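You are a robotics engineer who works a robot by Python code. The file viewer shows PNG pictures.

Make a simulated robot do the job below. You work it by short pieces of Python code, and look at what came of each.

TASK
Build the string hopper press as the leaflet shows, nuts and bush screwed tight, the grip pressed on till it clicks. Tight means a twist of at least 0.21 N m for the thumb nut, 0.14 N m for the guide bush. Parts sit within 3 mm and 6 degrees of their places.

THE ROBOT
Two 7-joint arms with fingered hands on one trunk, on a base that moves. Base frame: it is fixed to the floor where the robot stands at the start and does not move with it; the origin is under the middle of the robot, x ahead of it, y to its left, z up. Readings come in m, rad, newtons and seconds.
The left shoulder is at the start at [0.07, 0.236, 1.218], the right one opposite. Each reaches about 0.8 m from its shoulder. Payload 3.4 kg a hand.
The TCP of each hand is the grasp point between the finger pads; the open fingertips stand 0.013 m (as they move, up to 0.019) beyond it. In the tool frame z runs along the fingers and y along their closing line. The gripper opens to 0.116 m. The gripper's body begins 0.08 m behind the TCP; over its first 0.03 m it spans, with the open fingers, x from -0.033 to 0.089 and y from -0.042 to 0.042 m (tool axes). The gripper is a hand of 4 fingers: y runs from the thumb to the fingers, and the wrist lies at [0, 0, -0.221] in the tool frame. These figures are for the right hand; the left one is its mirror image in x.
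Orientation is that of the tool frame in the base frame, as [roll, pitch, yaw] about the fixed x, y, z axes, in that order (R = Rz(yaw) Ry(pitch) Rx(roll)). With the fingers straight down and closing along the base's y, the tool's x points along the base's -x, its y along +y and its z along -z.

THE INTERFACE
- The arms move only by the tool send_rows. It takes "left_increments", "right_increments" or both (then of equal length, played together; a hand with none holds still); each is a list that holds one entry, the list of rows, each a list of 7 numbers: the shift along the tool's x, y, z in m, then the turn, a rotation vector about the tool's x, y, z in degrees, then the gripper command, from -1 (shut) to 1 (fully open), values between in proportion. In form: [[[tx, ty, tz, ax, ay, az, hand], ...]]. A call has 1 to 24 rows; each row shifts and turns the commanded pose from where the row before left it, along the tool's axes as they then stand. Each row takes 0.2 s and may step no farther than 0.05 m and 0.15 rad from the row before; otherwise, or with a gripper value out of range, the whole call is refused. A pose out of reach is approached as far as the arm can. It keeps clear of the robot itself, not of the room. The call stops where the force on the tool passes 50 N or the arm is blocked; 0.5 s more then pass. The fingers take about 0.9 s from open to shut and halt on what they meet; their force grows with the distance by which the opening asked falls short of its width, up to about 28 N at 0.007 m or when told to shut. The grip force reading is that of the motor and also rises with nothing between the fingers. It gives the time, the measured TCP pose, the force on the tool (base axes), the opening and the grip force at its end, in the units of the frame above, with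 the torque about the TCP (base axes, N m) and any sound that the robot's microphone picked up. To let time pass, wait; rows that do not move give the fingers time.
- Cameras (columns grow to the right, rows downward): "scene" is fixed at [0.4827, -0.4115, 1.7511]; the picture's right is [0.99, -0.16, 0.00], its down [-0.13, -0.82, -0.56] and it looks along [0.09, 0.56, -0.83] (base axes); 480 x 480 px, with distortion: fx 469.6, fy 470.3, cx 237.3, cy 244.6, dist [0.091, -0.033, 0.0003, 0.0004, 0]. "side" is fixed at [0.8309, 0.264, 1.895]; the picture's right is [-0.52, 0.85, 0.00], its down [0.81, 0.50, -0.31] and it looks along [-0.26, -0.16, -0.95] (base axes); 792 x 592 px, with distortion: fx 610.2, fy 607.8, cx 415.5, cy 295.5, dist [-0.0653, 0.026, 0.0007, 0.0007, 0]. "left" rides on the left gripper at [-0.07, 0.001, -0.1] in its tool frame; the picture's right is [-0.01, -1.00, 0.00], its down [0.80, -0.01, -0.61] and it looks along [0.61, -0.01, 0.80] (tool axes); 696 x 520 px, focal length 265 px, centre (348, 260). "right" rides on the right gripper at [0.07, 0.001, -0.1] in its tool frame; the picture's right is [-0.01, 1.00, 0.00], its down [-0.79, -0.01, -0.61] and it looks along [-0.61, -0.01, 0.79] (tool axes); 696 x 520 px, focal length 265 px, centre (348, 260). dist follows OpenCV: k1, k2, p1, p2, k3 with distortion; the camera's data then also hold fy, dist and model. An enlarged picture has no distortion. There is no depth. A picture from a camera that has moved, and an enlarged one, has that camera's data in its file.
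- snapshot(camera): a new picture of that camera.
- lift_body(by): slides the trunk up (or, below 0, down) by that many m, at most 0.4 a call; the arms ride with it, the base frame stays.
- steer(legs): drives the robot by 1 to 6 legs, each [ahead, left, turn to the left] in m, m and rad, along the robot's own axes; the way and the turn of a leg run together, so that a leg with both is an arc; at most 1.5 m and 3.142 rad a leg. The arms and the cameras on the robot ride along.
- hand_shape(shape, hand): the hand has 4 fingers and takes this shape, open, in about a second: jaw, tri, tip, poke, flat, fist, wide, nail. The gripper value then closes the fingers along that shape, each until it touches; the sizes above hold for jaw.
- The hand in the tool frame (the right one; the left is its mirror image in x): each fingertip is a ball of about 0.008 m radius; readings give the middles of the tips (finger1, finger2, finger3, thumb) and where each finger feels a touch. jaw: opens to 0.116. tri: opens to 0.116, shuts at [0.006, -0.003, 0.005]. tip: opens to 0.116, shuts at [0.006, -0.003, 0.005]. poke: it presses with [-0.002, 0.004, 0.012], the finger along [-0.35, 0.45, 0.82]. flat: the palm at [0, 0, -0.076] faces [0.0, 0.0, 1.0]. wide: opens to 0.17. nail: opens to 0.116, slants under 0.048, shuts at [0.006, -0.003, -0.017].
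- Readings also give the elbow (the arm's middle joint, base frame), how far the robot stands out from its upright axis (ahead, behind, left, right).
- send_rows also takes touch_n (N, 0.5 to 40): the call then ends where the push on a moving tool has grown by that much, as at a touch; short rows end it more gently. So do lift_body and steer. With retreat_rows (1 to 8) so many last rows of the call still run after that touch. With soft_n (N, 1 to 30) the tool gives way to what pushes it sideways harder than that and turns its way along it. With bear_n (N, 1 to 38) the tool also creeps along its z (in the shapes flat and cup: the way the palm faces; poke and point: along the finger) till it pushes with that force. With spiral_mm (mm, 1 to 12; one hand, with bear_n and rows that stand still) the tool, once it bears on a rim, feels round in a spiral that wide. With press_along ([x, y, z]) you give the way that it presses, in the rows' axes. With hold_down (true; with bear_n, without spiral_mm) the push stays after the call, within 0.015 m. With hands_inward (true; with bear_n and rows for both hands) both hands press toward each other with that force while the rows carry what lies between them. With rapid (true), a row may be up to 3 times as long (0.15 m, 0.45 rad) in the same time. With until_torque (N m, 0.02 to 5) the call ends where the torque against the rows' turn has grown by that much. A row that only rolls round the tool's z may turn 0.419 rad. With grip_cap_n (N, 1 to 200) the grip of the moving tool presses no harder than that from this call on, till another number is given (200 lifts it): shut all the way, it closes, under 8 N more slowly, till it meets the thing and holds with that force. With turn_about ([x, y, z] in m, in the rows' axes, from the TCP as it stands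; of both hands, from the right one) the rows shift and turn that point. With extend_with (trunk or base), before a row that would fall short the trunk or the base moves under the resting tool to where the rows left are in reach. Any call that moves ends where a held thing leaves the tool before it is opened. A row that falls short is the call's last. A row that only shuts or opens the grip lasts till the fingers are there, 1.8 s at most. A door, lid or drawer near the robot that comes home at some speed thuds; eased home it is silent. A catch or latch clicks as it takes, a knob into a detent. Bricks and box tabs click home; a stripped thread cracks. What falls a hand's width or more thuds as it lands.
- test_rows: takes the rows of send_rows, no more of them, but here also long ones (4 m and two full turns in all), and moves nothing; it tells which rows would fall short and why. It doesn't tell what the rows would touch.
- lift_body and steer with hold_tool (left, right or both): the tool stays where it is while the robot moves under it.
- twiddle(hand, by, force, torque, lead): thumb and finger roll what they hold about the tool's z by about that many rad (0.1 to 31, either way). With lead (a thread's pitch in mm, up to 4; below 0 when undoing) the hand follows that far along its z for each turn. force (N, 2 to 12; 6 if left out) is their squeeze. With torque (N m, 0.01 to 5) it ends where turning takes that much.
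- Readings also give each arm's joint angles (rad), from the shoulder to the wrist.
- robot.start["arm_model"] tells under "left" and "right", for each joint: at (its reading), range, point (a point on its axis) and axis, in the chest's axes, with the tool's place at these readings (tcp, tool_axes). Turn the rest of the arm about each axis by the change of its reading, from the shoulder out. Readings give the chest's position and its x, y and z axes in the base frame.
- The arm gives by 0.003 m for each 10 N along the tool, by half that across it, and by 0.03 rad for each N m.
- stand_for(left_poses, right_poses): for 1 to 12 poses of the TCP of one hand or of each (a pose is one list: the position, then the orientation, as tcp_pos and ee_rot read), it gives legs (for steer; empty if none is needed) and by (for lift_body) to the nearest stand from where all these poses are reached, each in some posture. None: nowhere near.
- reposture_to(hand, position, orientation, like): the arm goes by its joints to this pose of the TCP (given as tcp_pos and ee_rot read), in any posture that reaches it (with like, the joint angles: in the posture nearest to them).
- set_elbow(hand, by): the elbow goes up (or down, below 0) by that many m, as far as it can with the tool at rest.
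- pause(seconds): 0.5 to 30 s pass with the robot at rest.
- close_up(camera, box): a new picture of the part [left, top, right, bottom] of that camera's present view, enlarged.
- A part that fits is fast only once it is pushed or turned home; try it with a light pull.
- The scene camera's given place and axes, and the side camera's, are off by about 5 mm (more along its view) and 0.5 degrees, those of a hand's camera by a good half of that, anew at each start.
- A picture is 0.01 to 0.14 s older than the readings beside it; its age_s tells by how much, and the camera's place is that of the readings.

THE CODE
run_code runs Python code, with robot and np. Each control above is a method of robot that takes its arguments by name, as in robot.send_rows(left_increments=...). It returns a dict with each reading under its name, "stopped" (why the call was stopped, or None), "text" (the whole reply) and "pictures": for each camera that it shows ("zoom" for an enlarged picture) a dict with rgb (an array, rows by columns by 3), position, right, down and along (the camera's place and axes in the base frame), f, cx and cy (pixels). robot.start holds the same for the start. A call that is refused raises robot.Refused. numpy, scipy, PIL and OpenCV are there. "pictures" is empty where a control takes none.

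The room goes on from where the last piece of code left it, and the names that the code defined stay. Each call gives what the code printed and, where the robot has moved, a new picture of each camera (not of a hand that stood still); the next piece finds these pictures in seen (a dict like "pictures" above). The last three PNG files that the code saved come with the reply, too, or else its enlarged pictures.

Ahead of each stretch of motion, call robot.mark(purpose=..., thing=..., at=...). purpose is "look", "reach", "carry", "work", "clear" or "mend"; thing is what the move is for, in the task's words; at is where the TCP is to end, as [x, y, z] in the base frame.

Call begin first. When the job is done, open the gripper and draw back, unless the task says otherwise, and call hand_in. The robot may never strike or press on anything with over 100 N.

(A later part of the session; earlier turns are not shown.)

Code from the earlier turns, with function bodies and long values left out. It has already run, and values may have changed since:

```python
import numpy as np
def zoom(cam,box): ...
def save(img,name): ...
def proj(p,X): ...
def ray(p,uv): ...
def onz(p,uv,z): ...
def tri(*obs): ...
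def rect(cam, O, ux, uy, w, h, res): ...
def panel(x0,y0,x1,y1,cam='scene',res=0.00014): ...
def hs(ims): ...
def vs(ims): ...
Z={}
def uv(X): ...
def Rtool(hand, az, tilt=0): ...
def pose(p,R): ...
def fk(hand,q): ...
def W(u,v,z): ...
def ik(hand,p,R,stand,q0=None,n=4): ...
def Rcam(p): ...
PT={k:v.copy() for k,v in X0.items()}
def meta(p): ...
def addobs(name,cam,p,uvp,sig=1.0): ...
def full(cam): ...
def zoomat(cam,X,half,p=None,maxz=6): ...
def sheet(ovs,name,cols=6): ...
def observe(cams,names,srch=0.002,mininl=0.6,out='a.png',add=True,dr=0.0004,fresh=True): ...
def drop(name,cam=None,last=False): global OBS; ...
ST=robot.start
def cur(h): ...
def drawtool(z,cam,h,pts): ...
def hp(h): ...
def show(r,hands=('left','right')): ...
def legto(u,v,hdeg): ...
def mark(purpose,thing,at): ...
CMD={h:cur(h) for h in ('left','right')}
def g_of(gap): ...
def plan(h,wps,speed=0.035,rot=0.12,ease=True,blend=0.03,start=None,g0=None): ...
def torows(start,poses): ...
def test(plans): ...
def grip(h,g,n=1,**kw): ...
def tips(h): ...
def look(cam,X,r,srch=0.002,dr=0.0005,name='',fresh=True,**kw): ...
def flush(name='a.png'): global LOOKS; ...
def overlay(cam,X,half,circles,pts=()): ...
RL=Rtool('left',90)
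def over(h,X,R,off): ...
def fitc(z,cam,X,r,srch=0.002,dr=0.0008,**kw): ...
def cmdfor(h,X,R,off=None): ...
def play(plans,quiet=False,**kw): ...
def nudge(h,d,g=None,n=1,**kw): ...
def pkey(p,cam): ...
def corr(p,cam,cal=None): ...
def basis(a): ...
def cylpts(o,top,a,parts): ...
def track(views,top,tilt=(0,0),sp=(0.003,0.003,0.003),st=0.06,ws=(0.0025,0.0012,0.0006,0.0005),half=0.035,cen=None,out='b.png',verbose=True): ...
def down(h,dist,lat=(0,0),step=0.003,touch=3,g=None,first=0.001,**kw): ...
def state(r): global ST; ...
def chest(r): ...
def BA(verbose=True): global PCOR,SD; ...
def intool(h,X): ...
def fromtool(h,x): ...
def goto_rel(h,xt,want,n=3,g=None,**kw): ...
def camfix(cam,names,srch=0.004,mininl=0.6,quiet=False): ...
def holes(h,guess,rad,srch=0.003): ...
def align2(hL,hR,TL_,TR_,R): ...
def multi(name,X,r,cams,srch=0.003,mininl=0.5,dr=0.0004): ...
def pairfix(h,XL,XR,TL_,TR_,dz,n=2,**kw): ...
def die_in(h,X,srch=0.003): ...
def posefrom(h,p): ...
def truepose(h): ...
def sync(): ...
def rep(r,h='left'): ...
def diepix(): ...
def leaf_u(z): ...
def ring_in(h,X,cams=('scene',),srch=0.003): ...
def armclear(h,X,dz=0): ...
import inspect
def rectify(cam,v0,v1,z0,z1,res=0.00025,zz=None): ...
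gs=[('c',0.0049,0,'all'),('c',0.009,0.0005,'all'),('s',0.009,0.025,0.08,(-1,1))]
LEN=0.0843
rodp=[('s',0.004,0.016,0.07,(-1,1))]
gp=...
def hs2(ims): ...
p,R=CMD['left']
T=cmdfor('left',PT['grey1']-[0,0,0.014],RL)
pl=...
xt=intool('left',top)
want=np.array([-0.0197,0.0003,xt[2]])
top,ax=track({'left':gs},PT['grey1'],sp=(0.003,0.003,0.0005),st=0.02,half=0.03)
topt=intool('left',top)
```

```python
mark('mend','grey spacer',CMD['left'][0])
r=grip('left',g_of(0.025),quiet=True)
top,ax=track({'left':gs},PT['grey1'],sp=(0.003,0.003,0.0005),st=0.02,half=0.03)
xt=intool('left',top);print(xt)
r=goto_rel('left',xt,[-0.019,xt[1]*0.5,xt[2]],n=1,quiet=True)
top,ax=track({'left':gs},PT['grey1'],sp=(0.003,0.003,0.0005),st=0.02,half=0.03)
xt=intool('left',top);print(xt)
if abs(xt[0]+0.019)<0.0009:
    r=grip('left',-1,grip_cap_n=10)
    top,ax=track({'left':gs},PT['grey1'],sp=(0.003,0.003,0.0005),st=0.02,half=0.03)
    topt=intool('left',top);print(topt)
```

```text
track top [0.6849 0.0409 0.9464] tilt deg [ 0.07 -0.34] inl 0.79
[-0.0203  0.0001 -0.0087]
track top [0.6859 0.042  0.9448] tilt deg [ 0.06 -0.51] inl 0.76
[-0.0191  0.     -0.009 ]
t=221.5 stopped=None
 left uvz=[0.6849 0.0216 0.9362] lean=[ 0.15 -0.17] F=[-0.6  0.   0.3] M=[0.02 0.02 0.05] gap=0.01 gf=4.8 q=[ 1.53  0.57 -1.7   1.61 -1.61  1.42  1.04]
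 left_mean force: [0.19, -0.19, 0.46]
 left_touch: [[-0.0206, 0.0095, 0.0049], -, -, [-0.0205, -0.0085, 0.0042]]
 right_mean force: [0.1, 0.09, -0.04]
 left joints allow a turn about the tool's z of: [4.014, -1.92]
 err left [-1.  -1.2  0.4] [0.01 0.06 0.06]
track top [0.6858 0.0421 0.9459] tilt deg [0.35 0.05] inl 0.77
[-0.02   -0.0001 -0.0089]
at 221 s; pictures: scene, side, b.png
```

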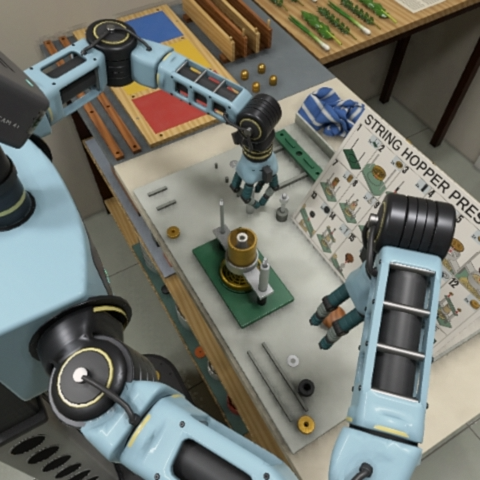

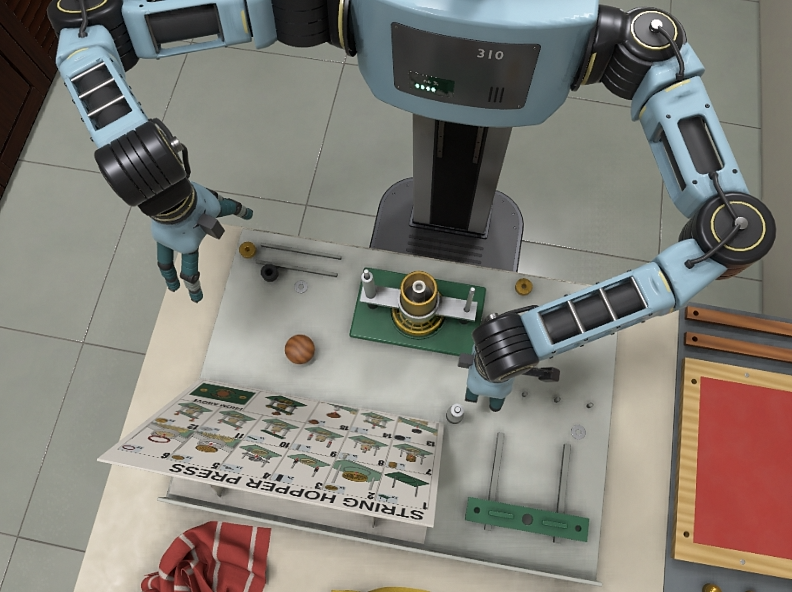

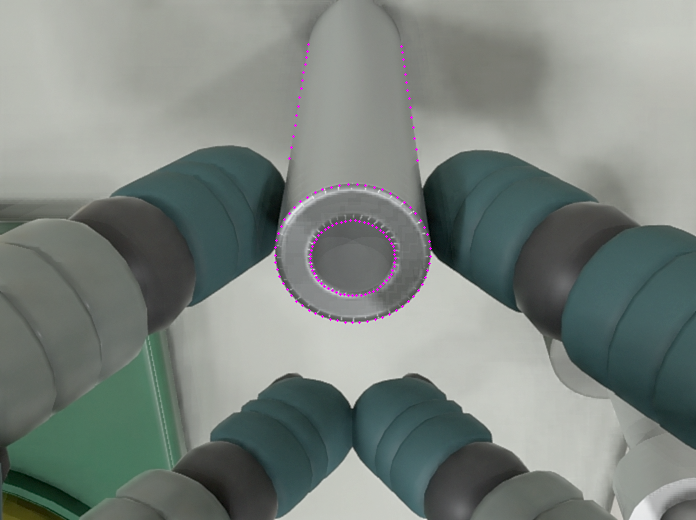

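```python
bott=topt+[0,0,LEN]
p0=CMD['left'][0]
T=cmdfor('left',PT['rodL']+[0,0,0.007],RL,bott)
mark('carry','grey spacer',cmdfor('left',PT['rodL']+[0,0,0.932-1.039],RL,bott))
a=[(p0+[0,0,z],CMD['left'][1],-1) for z in (0.004,0.012,0.024)]
b=plan('left',[(p0+[0,0,0.08],RL,-1),(W(0.635,-0.005,T[2]+0.022),RL,-1),(T+[0,0,0.018],RL,-1),(T,RL,-1)],speed=0.03,start=a[-1][:2],blend=0.04)
pl=a+b
for q in pl: print(uv(q[0]),end=' ')
r=play({'left':pl})
LOOKS=[]
camfix('left',['barrel2','piston2','rodR','nutL'])
ims=[]
for cam in ['right','side','scene','left']:
    ims.append(overlay(cam,PT['rodL']+[0,0,0.03],0.05,[(fromtool('left',bott),0.009),(fromtool('left',topt),0.009),(PT['rodL'],0.003)]))
save(hs2(ims),'a.png')
```

```text
[0.6857 0.0221 0.9411] [0.6857 0.0221 0.9491] [0.6857 0.0221 0.9611] [0.6857 0.0221 0.9748] [0.6852 0.0218 1.0019] [0.6805 0.0192 1.028 ] [0.6713 0.0144 1.053 ] [0.6614 0.0091 1.0778] [0.6514 0.0037 1.1026] [ 0.6404 -0.0023  1.1253] [ 0.6247 -0.0118  1.1384] [ 0.6041 -0.025   1.1414] [ 0.5814 -0.0397  1.1396] [ 0.5757 -0.0433  1.1283] [ 0.5757 -0.0433  1.1214] t=225.0 stopped=None
 left uvz=[ 0.5747 -0.0423  1.1201] lean=[-0.26  0.  ] F=[-0.8 -0.3 -0.5] M=[-0.03  0.01  0.  ] gap=0.0097 gf=9.9 q=[ 1.87  0.51 -1.49  1.9  -1.25  1.7   1.42]
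 left_touch: [[-0.0206, 0.0082, 0.0051], -, -, [-0.0194, -0.0089, 0.0048]]
 left joints allow a turn about the tool's z of: [4.363, -2.269]
 err left [-1.1  0.9 -1.3] [ 0.    0.26 -0.2 ]
camfix left ['barrel2', 'rodR'] shift uvz [ 0.4 -1.3  0.5] rot [-0.4  0.2 -0.1] res mm 0.07
at 225 s; pictures: scene, left, side, a.png
```

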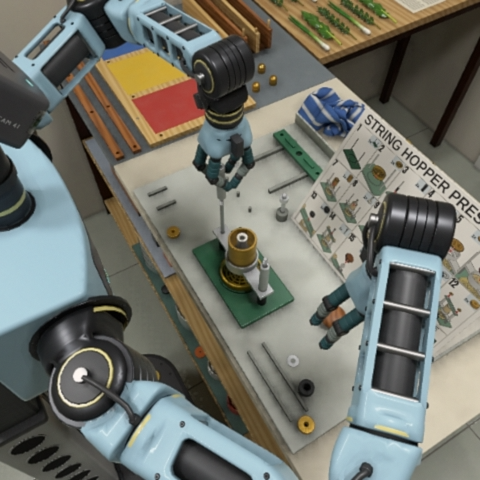

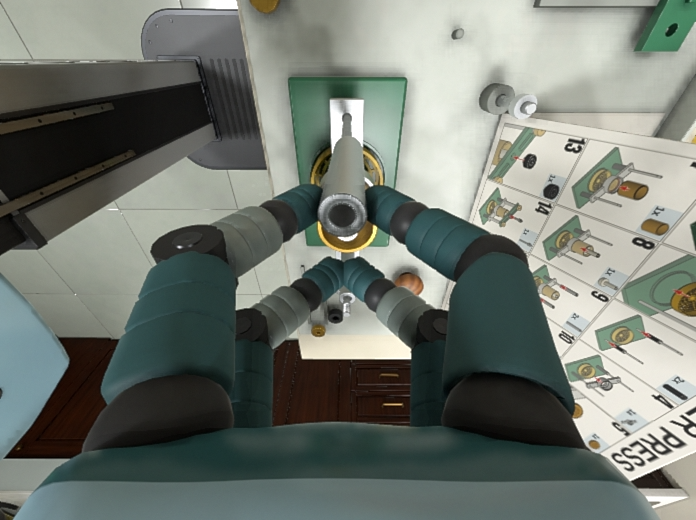

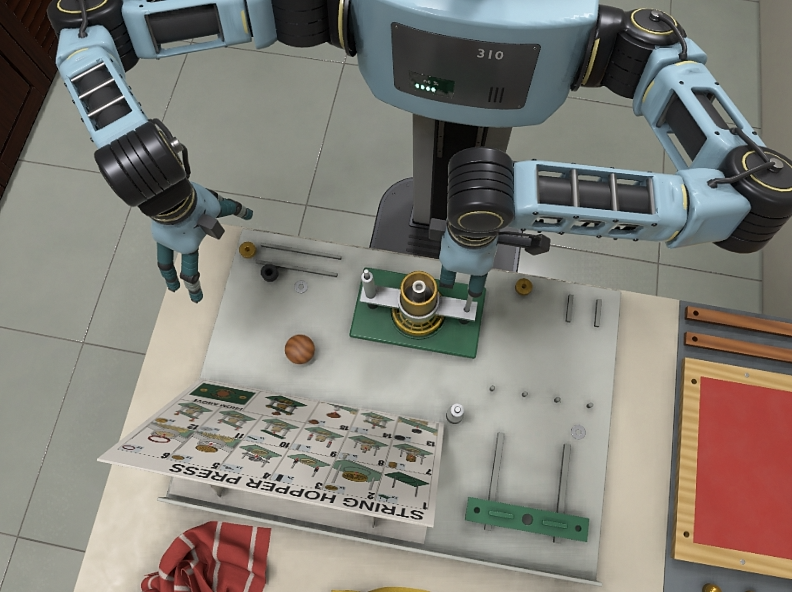

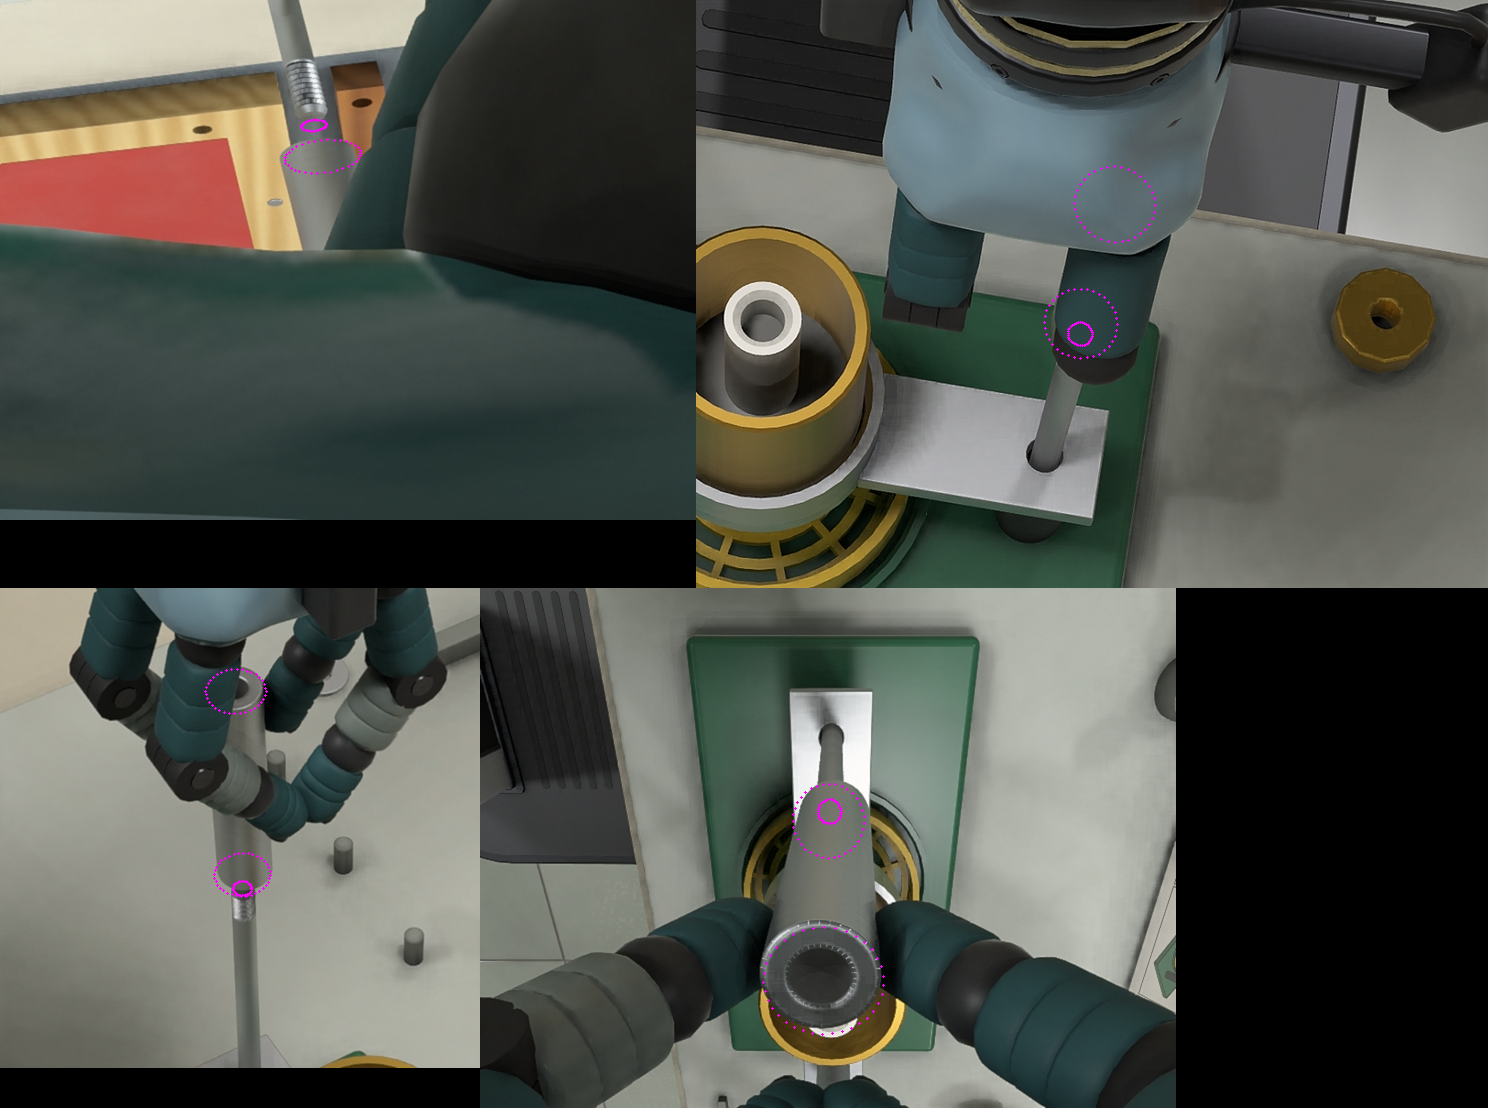

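```python
def spL():
    camfix('left',['barrel2','rodR'],quiet=True)
    rt,ra=track({'scene':rodp,'side':[('s',0.004,0.05,0.095,(-1,1))],'left':[('s',0.004,0.045,0.095,(-1,1))]},PT['rodL'],st=0.005,sp=(0.001,0.001,0.0003),ws=(0.0015,0.001,0.0006,0.0005),half=0.05,cen=PT['rodL']-[0,0,0.02],out='a.png')
    top,ax=track({'left':gp['left'],'scene':[('s',0.009,0.055,0.08,(-1,1)),('c',0.009,LEN-0.0005,'near')]},fromtool('left',topt),half=0.05,cen=PT['rodL']+[0,0,0.04],out='b.png')
    bot=top-ax*LEN;print('bot',uv(bot),'d',uv(bot-PT['rodL'])*1000,intool('left',top),intool('left',bot))
    return top,ax,bot
top,ax,bot=spL()
```

```text
track top [ 0.5759 -0.0234  1.039 ] tilt deg [ 0.04 -0.06] inl 0.94
track top [ 0.5752 -0.0228  1.1315] tilt deg [-1.33 -0.03] inl 0.75
bot [ 0.5772 -0.0227  1.0472] d [1.3753 0.6177 8.1999] [-0.0211  0.0005 -0.0095] [-0.0211 -0.0016  0.0748]
at 225 s; pictures: a.png, b.png
```

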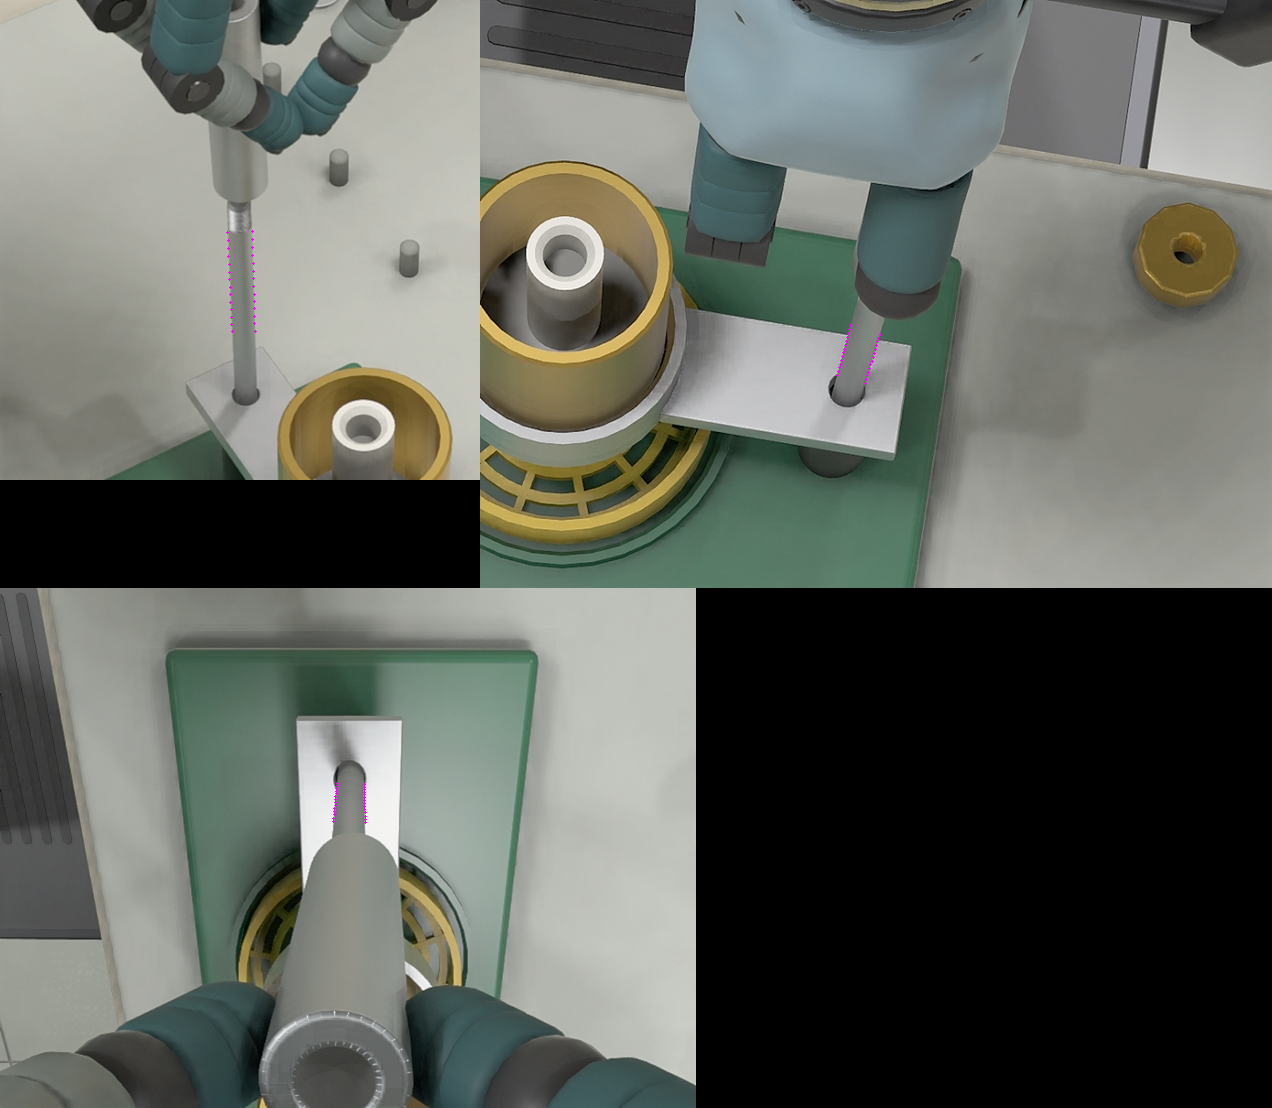

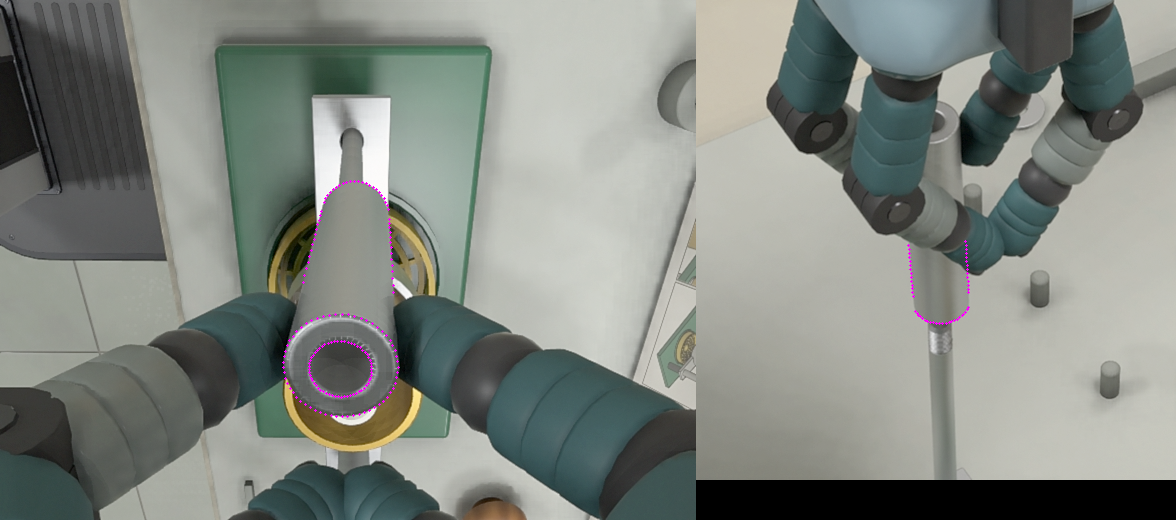

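```python
topt=intool('left',top)
z0=CMD['left'][0][2]
r=down('left',0.032,lat=(-0.0013,-0.0006),step=0.004,touch=2.5,first=0.002)
print(z0-CMD['left'][0][2])
top,ax,bot=spL()
```

```text
t=227.2 stopped=None
 left uvz=[ 0.572  -0.0444  1.0895] lean=[-0.38  0.12] F=[ 0.8  0.3 -0.4] M=[ 0.01 -0.    0.01] gap=0.0097 gf=9.6 q=[ 1.82  0.51 -1.53  1.94 -1.31  1.65  1.44]
 left_touch: [[-0.0203, 0.0093, 0.005], -, -, [-0.0199, -0.0089, 0.0053]]
 left joints allow a turn about the tool's z of: [4.363, -1.571]
 err left [-2.  -1.3  0. ] [ 0.08  0.23 -0.11]
0.03124957317949395
track top [ 0.576  -0.0234  1.039 ] tilt deg [ 0.21 -0.08] inl 0.71
track top [ 0.5728 -0.0239  1.1004] tilt deg [-1.82 -0.69] inl 0.77
bot [ 0.5755 -0.0229  1.0162] d [ -0.3069   0.4608 -22.82  ] [-0.0208  0.0007 -0.0089] [-0.0217 -0.0023  0.0754]
at 227 s; pictures: scene, left, side, a.png, b.png
```

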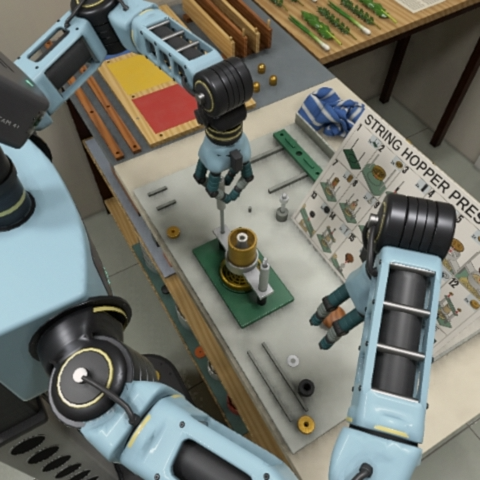

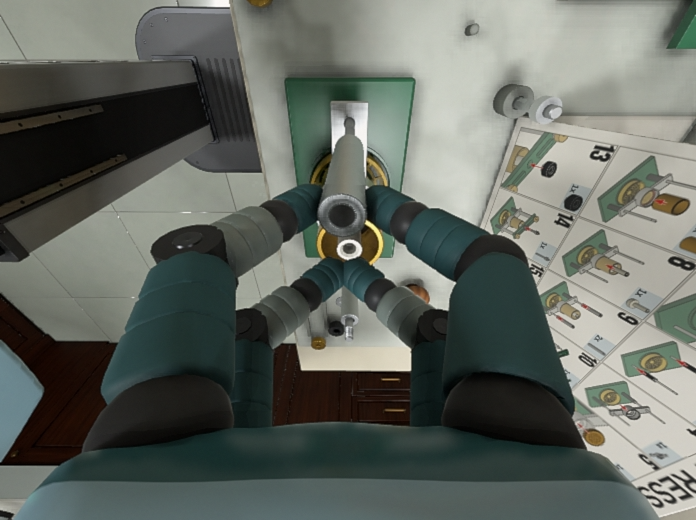

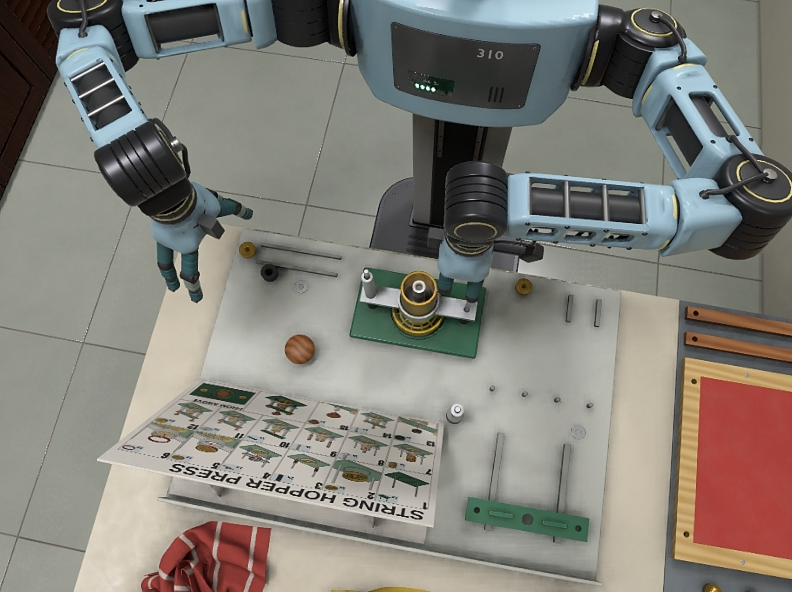

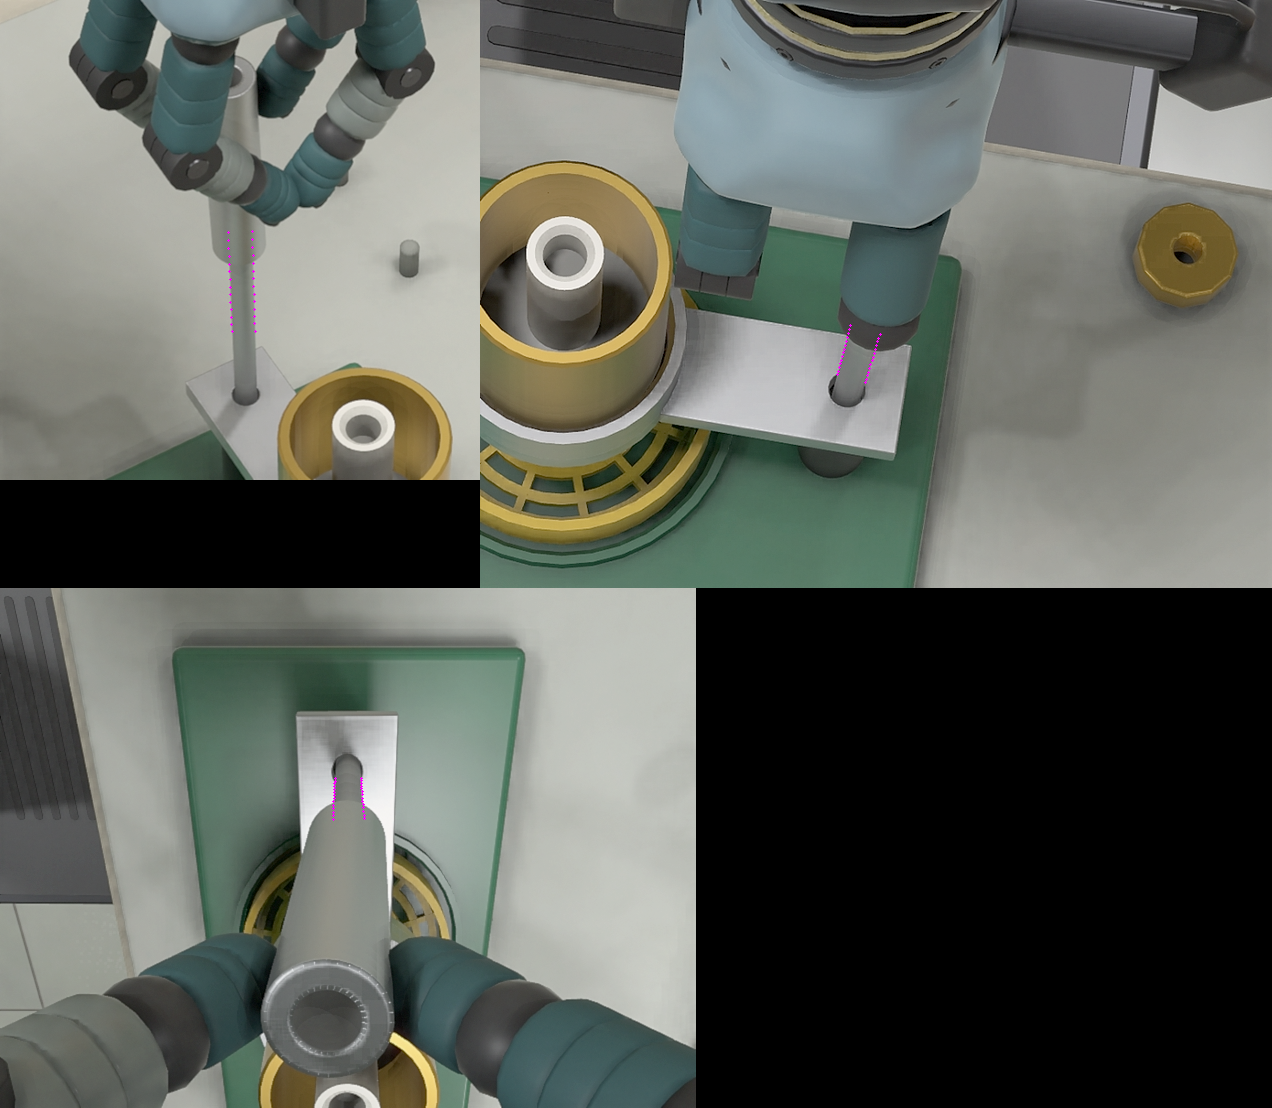

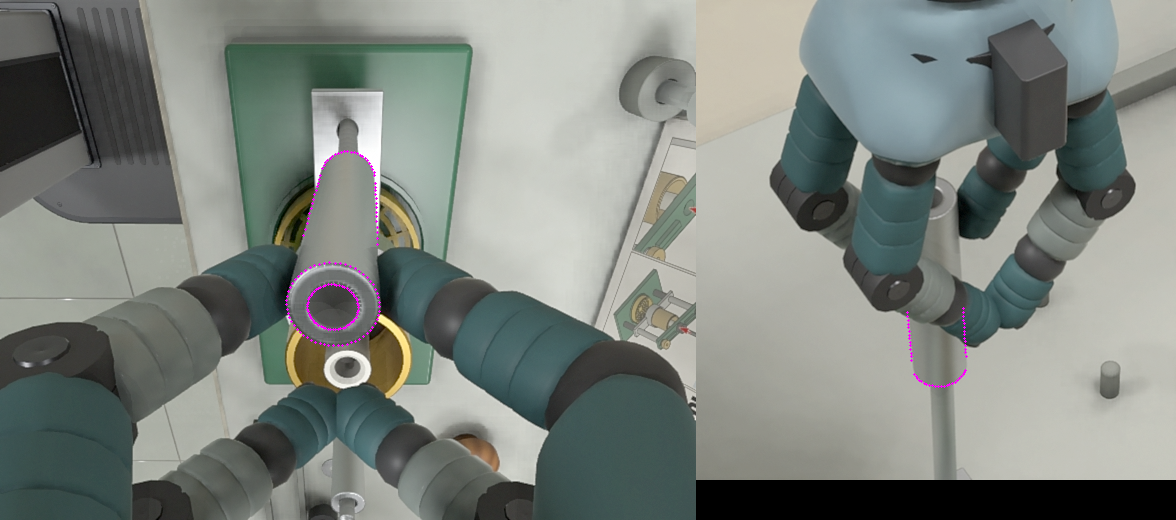

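```python
p,R=CMD['left'];z0=p[2]
ds=np.r_[0.002,np.arange(0.007,0.0821,0.005)]
r=play({'left':[(p+W(0.0028*min(1,d/0.012),0.0006*min(1,d/0.012),-d),R,-1) for d in ds]},touch_n=4)
print(z0-CMD['left'][0][2])
top,ax=track({'left':gp['left'],'scene':[('s',0.009,0.055,0.08,(-1,1)),('c',0.009,LEN-0.0005,'near')]},fromtool('left',topt),half=0.05,cen=PT['rodL']+[0,0,-0.05],out='b.png')
```

```text
t=231.0 stopped=None
 left uvz=[ 0.5759 -0.0451  1.0048] lean=[-0.38  0.  ] F=[-0.6  0.1  0.9] M=[0.02 0.03 0.07] gap=0.0097 gf=10.0 q=[ 1.68  0.52 -1.65  1.98 -1.49  1.51  1.45]
 left_touch: [[-0.0192, 0.0087, 0.0048], -, -, [-0.02, -0.0085, 0.0041]]
 left joints allow a turn about the tool's z of: [4.363, -1.571]
 err left [-0.5 -2.3 -3.4] [-0.07  0.17 -0.08]
0.08405192751081136
track top [ 0.5755 -0.0224  1.0161] tilt deg [-0.    0.43] inl 0.51
at 231 s; pictures: scene, left, side, b.png
```

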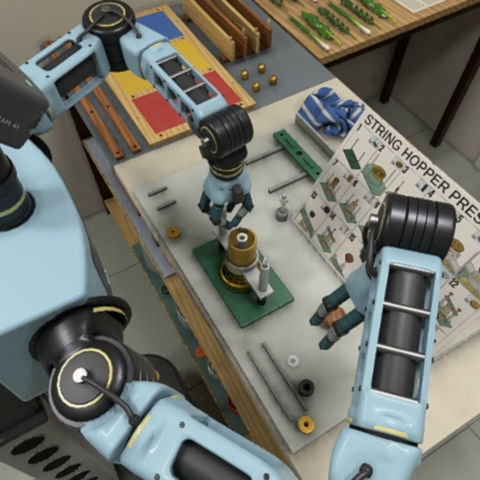

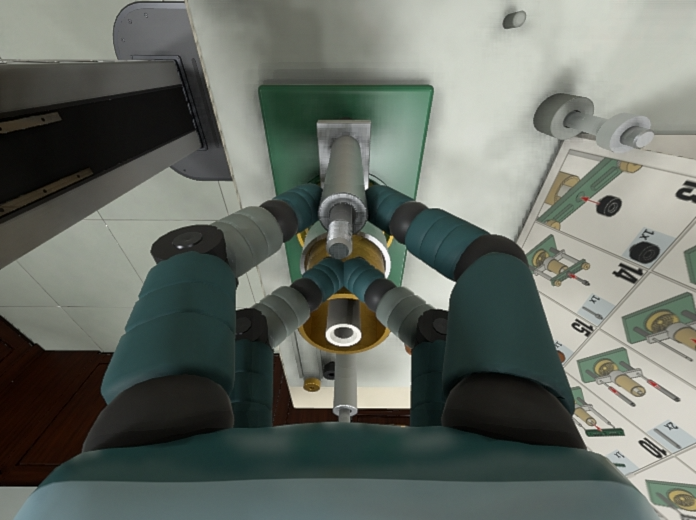

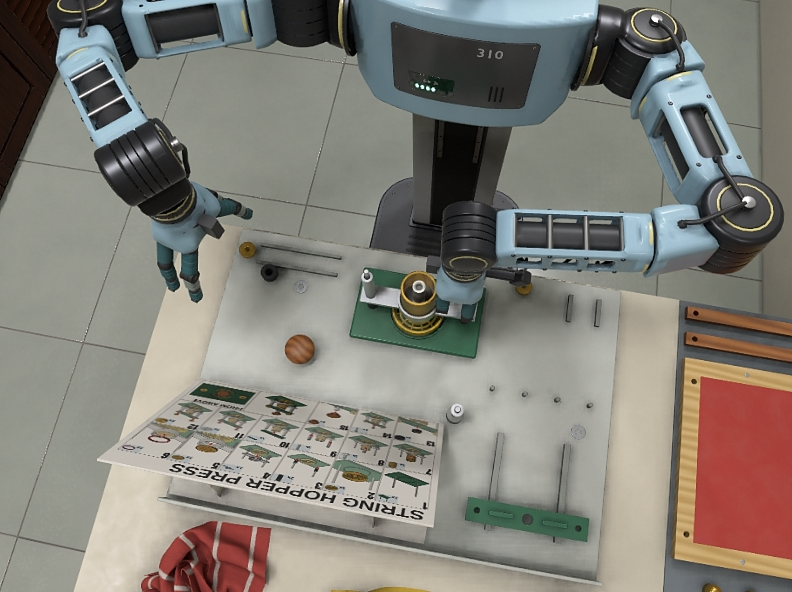

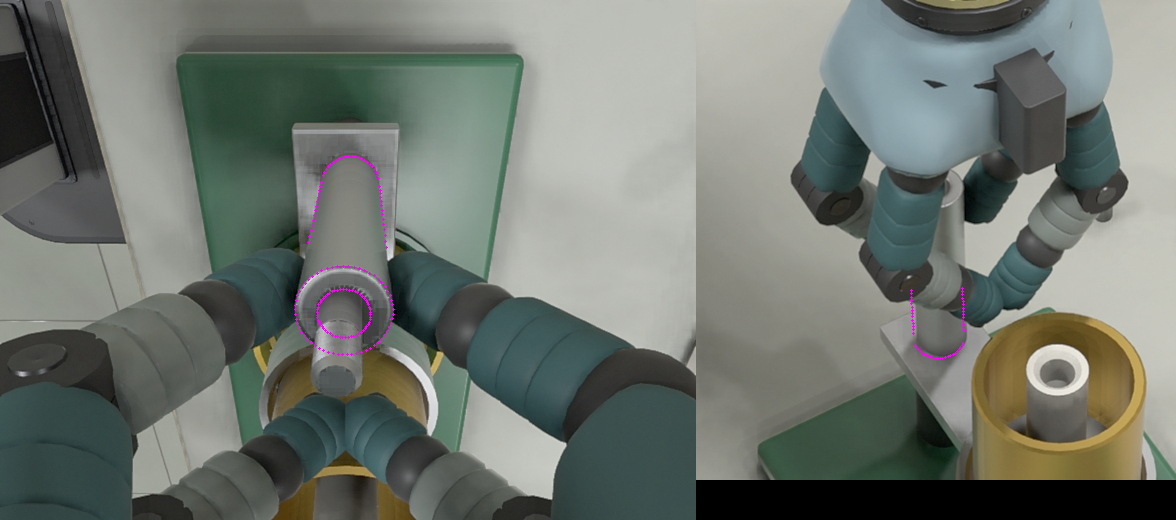

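```python
for hd in (-14,-17,-20,-23,-26):
    for z in (0.884,0.96):
        print(hd,z,ik('left',W(0.883,0.125,z),RL,(0.19,-0.09,hd,1.218)))
C=PT['brC']
def box(C,du,dv,dz): return [C+W(a*du,b*dv,dz) for a in(-1,1) for b in(-1,1)]
pts=box(C,0.0175,0.1,0)+box(C,0.0175,0.1,-0.01)
save(overlay('side',C,0.11,[(PT['brL'],0.005),(PT['brR'],0.005)],pts),'a.png')
save(overlay('scene',C,0.12,[(PT['brL'],0.005),(PT['brR'],0.005)],pts),'b.png')
```

```text
-14 0.884 (np.float64(0.19), array([ 1.35,  0.35, -1.39,  0.2 , -1.71,  1.38,  0.09]))
-14 0.96 (np.float64(0.0), array([ 1.47,  0.52, -1.46,  0.51, -1.66,  1.53,  0.24]))
-17 0.884 (np.float64(0.0), array([ 1.33,  0.58, -1.46,  0.53, -1.65,  1.39,  0.24]))
-17 0.96 (np.float64(0.0), array([ 1.45,  0.68, -1.45,  0.7 , -1.67,  1.53,  0.31]))
-20 0.884 (np.float64(0.0), array([ 1.3 ,  0.74, -1.45,  0.7 , -1.65,  1.38,  0.31]))
-20 0.96 (np.float64(0.0), array([ 1.43,  0.81, -1.44,  0.83, -1.66,  1.54,  0.36]))
-23 0.884 (np.float64(0.0), array([ 1.29,  0.87, -1.45,  0.82, -1.64,  1.38,  0.35]))
-23 0.96 (np.float64(0.0), array([ 1.42,  0.93, -1.43,  0.93, -1.65,  1.53,  0.4 ]))
-26 0.884 (np.float64(0.0), array([ 1.27,  0.98, -1.46,  0.92, -1.62,  1.36,  0.38]))
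-26 0.96 (np.float64(0.0), array([ 1.41,  1.05, -1.44,  1.02, -1.64,  1.53,  0.42]))
at 231 s; pictures: a.png, b.png
```

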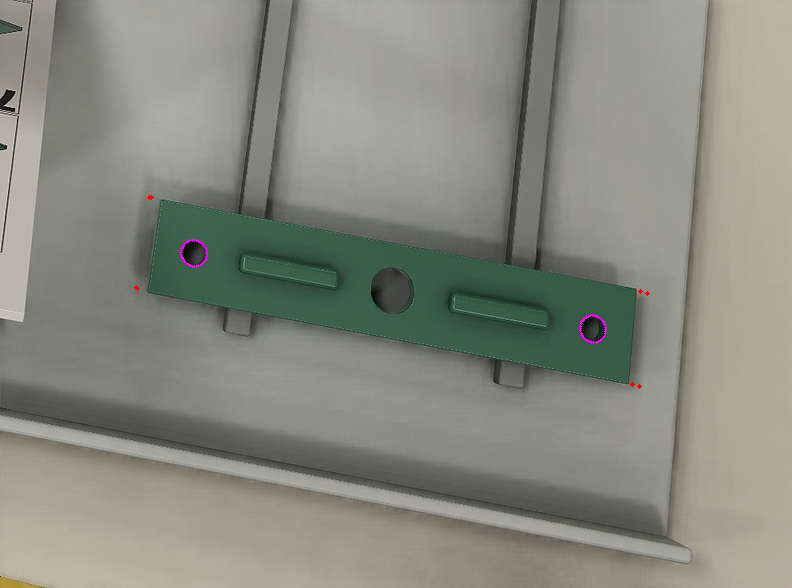

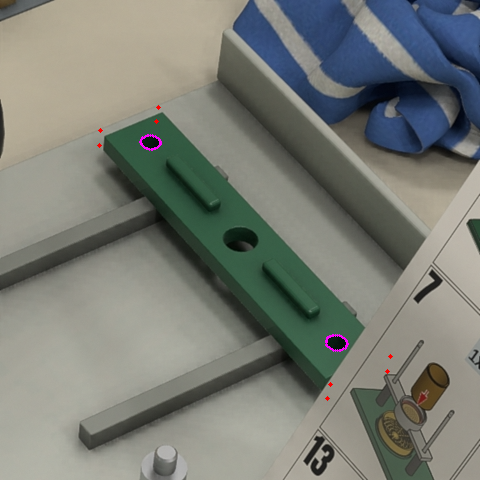

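```python
zs=corr(zoomat('scene',C,0.12,full('scene')),'scene');zd=corr(zoomat('side',C,0.11,full('side')),'side')
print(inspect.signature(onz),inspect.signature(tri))
print(uv(onz(zs,(219,78),0.862)),uv(onz(zd,(668,535),0.862)))
X,e=tri((zs,np.array([224,33.])),(zd,np.array([690,550.])));print(uv(X),e)
for px in [(161,199),(148,292),(636,288),(629,383)]: print(uv(onz(zd,px,0.8842)))
for px in [(104,137),(156,114)]: print(uv(onz(zs,px,0.8842)))
for z in (0.876,0.874,0.872): print(z,uv(onz(zs,(104,150),z)))
```

```text
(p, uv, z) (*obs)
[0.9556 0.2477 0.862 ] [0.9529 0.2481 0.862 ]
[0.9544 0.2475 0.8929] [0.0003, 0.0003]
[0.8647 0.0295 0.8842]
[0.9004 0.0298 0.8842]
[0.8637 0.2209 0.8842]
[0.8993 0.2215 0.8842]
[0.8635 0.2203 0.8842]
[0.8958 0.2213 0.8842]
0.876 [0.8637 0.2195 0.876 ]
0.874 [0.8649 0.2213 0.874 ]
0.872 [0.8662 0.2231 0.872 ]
at 231 s; pictures: 1325_zoom.png, 1327_zoom.png
```

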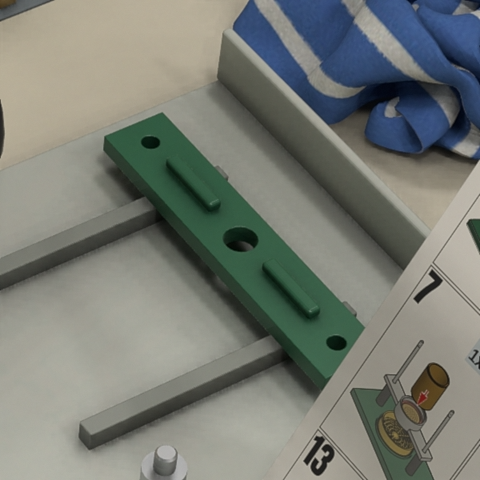

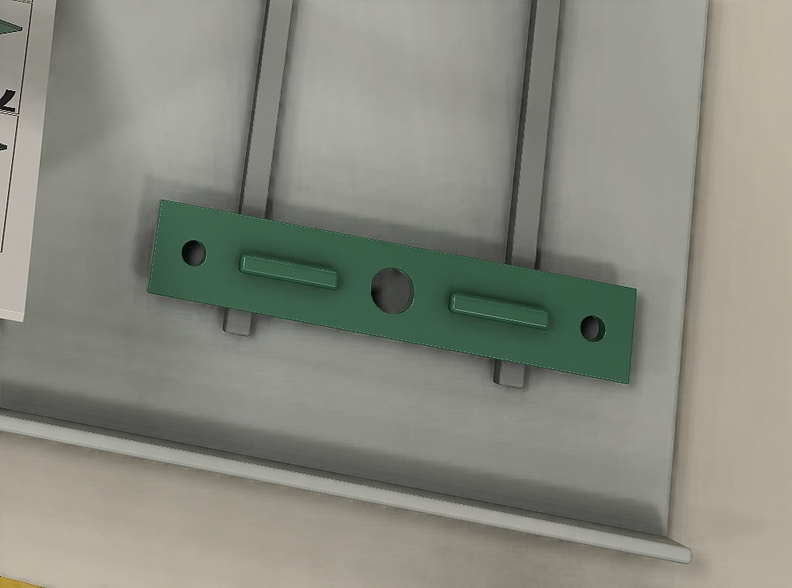

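```python
p,R=CMD['left']
mark('clear','grey spacer',np.r_[p[:2],1.07])
r=grip('left',g_of(0.038),quiet=True)
p,R=CMD['left']
T=W(0.78,0.125,1.0)
mark('reach','bridge',PT['brC'])
pl=plan('left',[(np.r_[p[:2],1.085]+W(0,0.002,0),RL,g_of(0.042)),(W(0.66,0.04,1.075),RL,g_of(0.05)),(T,RL,g_of(0.06))],speed=0.034,blend=0.025)
for q in pl: print(uv(q[0]),end=' ')
r=play({'left':pl})
print(legto(0.19,-0.09,-20))
r=state(robot.steer(legs=[legto(0.19,-0.09,-20)],hold_tool='left'));sync();show(r,['left','right']);print(ST['robot x, y, heading'],r['text'][-300:])
```

```text
[ 0.5757 -0.0432  1.0221] [ 0.5757 -0.0424  1.0538] [ 0.5804 -0.0372  1.0785] [ 0.5988 -0.0192  1.0823] [0.6215 0.0027 1.0796] [0.6442 0.0247 1.0768] [0.667  0.0446 1.0697] [0.6901 0.0613 1.0562] [0.7131 0.0776 1.0418] [0.7362 0.094  1.0274] [0.7592 0.1103 1.013 ] [0.7742 0.1209 1.0036] [0.78  0.125 1.   ] t=235.2 stopped=None
 left uvz=[0.7777 0.1262 1.0023] lean=[-0.15 -0.17] F=[-0.5 -0.1  0.1] M=[ 0.01  0.01 -0.03] gap=0.0593 gf=0.1 q=[ 1.63  0.58 -1.64  1.16 -1.51  1.55  0.58]
 left joints allow a turn about the tool's z of: [3.491, -2.443]
 err left [-2.3  1.2  2.3] [-0.17  0.15  0.2 ]
[0.0005056149702727972, 0.0025150397634267126, -0.34784996141275015]
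t=238.8 stopped=None
 left uvz=[0.7755 0.1331 1.0016] lean=[0.49 0.01] F=[-0.2 -0.7 -0.1] M=[ 0.   -0.04  0.01] gap=0.0593 gf=0.0 q=[ 1.63  1.26 -1.63  1.64 -1.56  1.57  0.73]
 right uvz=[ 0.49   -0.5067  1.1248] lean=[0.19 0.01] F=[ 0.6  1.2 -0.5] M=[ 0.02 -0.02  0.  ] gap=0.116 gf=0.1 q=[ 1.82  1.18 -1.44  1.94 -1.35  1.86  1.05]
[0.2081, -0.0126, 0.029] t_elbow: [0.4175, -0.4869, 1.2527]
trunk travel left (down, up): [-0.725, 0.215]
robot x, y, heading: [0.2081, -0.0126, 0.029]
stands out: [0.549, 0.263, 0.549, 0.545]
chest position: [0.2132, -0.0119, 1.2181]
chest axes: [[0.9996, 0.0286, -0.0028], [-0.0286, 0.9996, -0.0002], [0.0028, 0.0003, 1.0]]
at 239 s; pictures: scene, right, left, side
```

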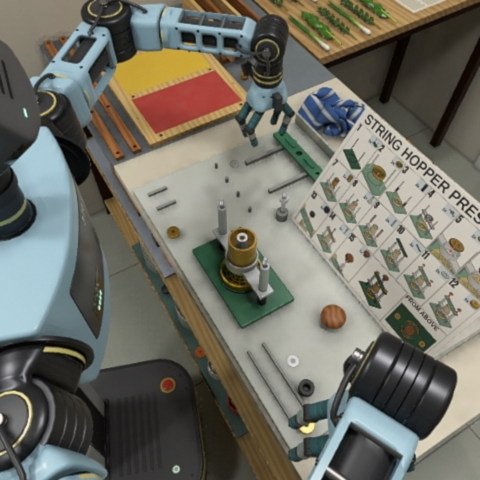

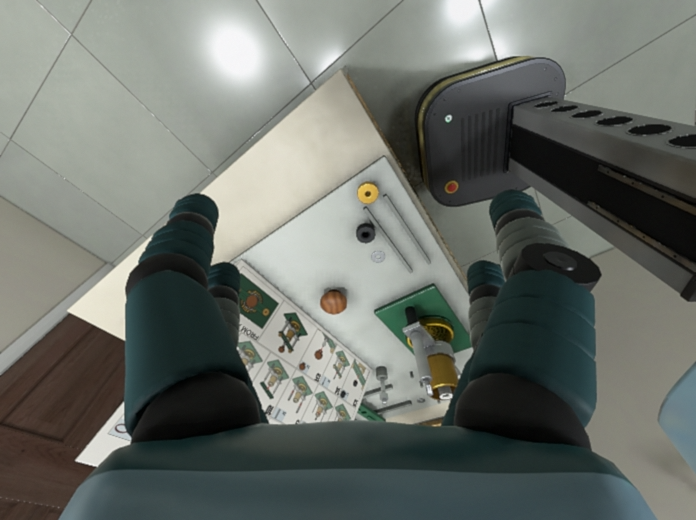

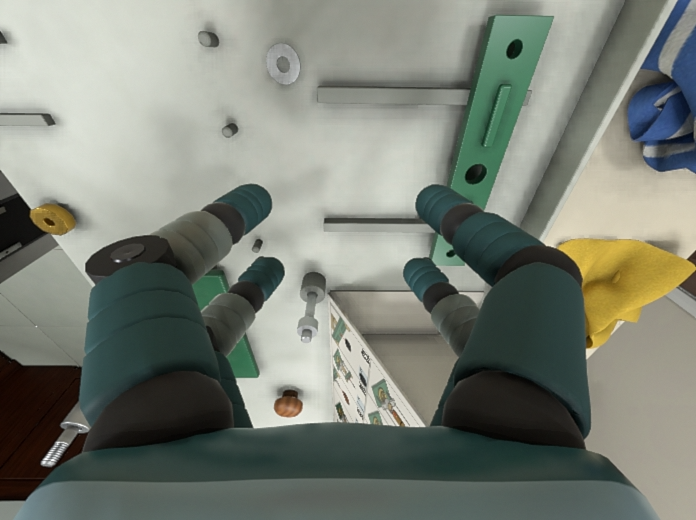

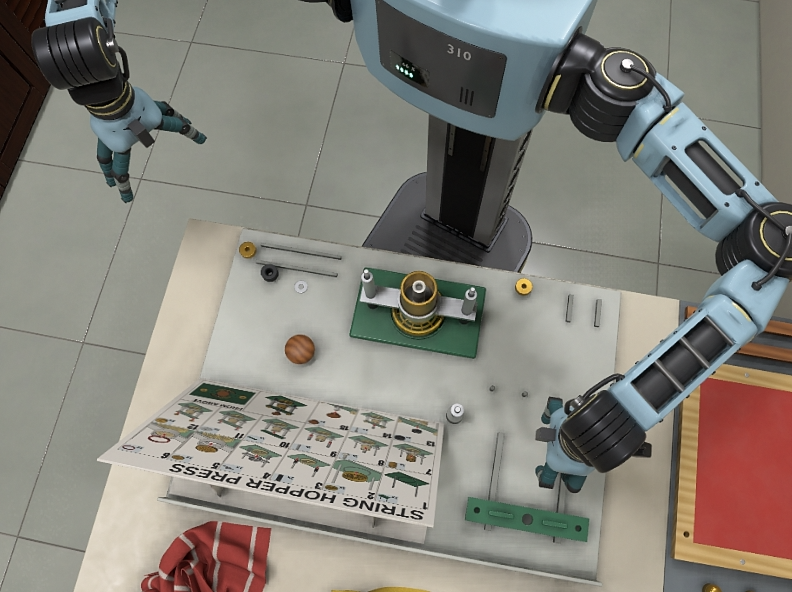

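```python
LOOKS=[]
camfix('left',['brL','brC','washL','nutL','spindle'])
print([uv(PT[k]) for k in('brL','brC','brR')])
# knob and spindle pictures for later
Z['kn_side']=zoomat('side',W(0.67,-0.30,0.89),0.04,full('side'));Z['kn_scene']=zoomat('scene',W(0.67,-0.30,0.89),0.04,full('scene'))
Z['kn_left']=zoomat('left',W(0.67,-0.30,0.89),0.04,full('left'));Z['kn_right']=zoomat('right',W(0.67,-0.30,0.89),0.04,full('right'))
save(hs2([Z[k]['rgb'] for k in('kn_side','kn_scene','kn_left','kn_right')]),'a.png')
Z['sp_left']=zoomat('left',PT['spindle']-[0,0,0.04],0.05);Z['sp_right']=zoomat('right',PT['spindle']-[0,0,0.04],0.05);Z['sp_scene']=zoomat('scene',PT['spindle']-[0,0,0.04],0.05)
save(hs2([Z[k]['rgb'] for k in('sp_left','sp_right','sp_scene')]),'b.png')
d=uv(PT['brL']-PT['brR']);azb=np.degrees(np.arctan2(d[1],d[0]));print(azb)
RB=Rtool('left',azb)
T=np.r_[PT['brC'][:2],0.8848]
off=CMD['left'][0]-truepose('left')[0];print(uv(off))
pl=plan('left',[(T+[0,0,0.055],RB,g_of(0.06)),(T+[0,0,0.001],RB,g_of(0.054))],speed=0.028,blend=0.025)
test({'left':pl})
r=play({'left':pl})
```

```text
camfix left ['brL', 'washL', 'spindle'] shift uvz [ 0.4  0.2 -0.7] rot [-0.2  0.4 -0.3] res mm 0.09
[array([0.8819, 0.2054, 0.8842]), array([0.8821, 0.1254, 0.8842]), array([0.8826, 0.0456, 0.8842])]
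90.24023908349037
[-0.0004 -0.0002  0.0007]
left (8 rows): every row is in reach
left fingertips at the last pose, as now bent (base frame): [[0.734, 0.44, 0.88], [0.748, 0.405, 0.879], [0.818, 0.432, 0.88], [0.805, 0.468, 0.879]]
t=241.6 stopped=None
 left uvz=[0.8833 0.1261 0.8856] lean=[-0.21 -0.06] F=[-0.9  0.  -0.6] M=[ 0.02  0.03 -0.02] gap=0.0536 gf=0.1 q=[ 1.39  0.77 -1.63  0.77 -1.52  1.34  0.34]
 left joints allow a turn about the tool's z of: [3.316, -2.618]
 err left [ 1.2  0.6 -0.2] [-0.06  0.21 -0.15]
at 242 s; pictures: scene, left, side, a.png, b.png
```

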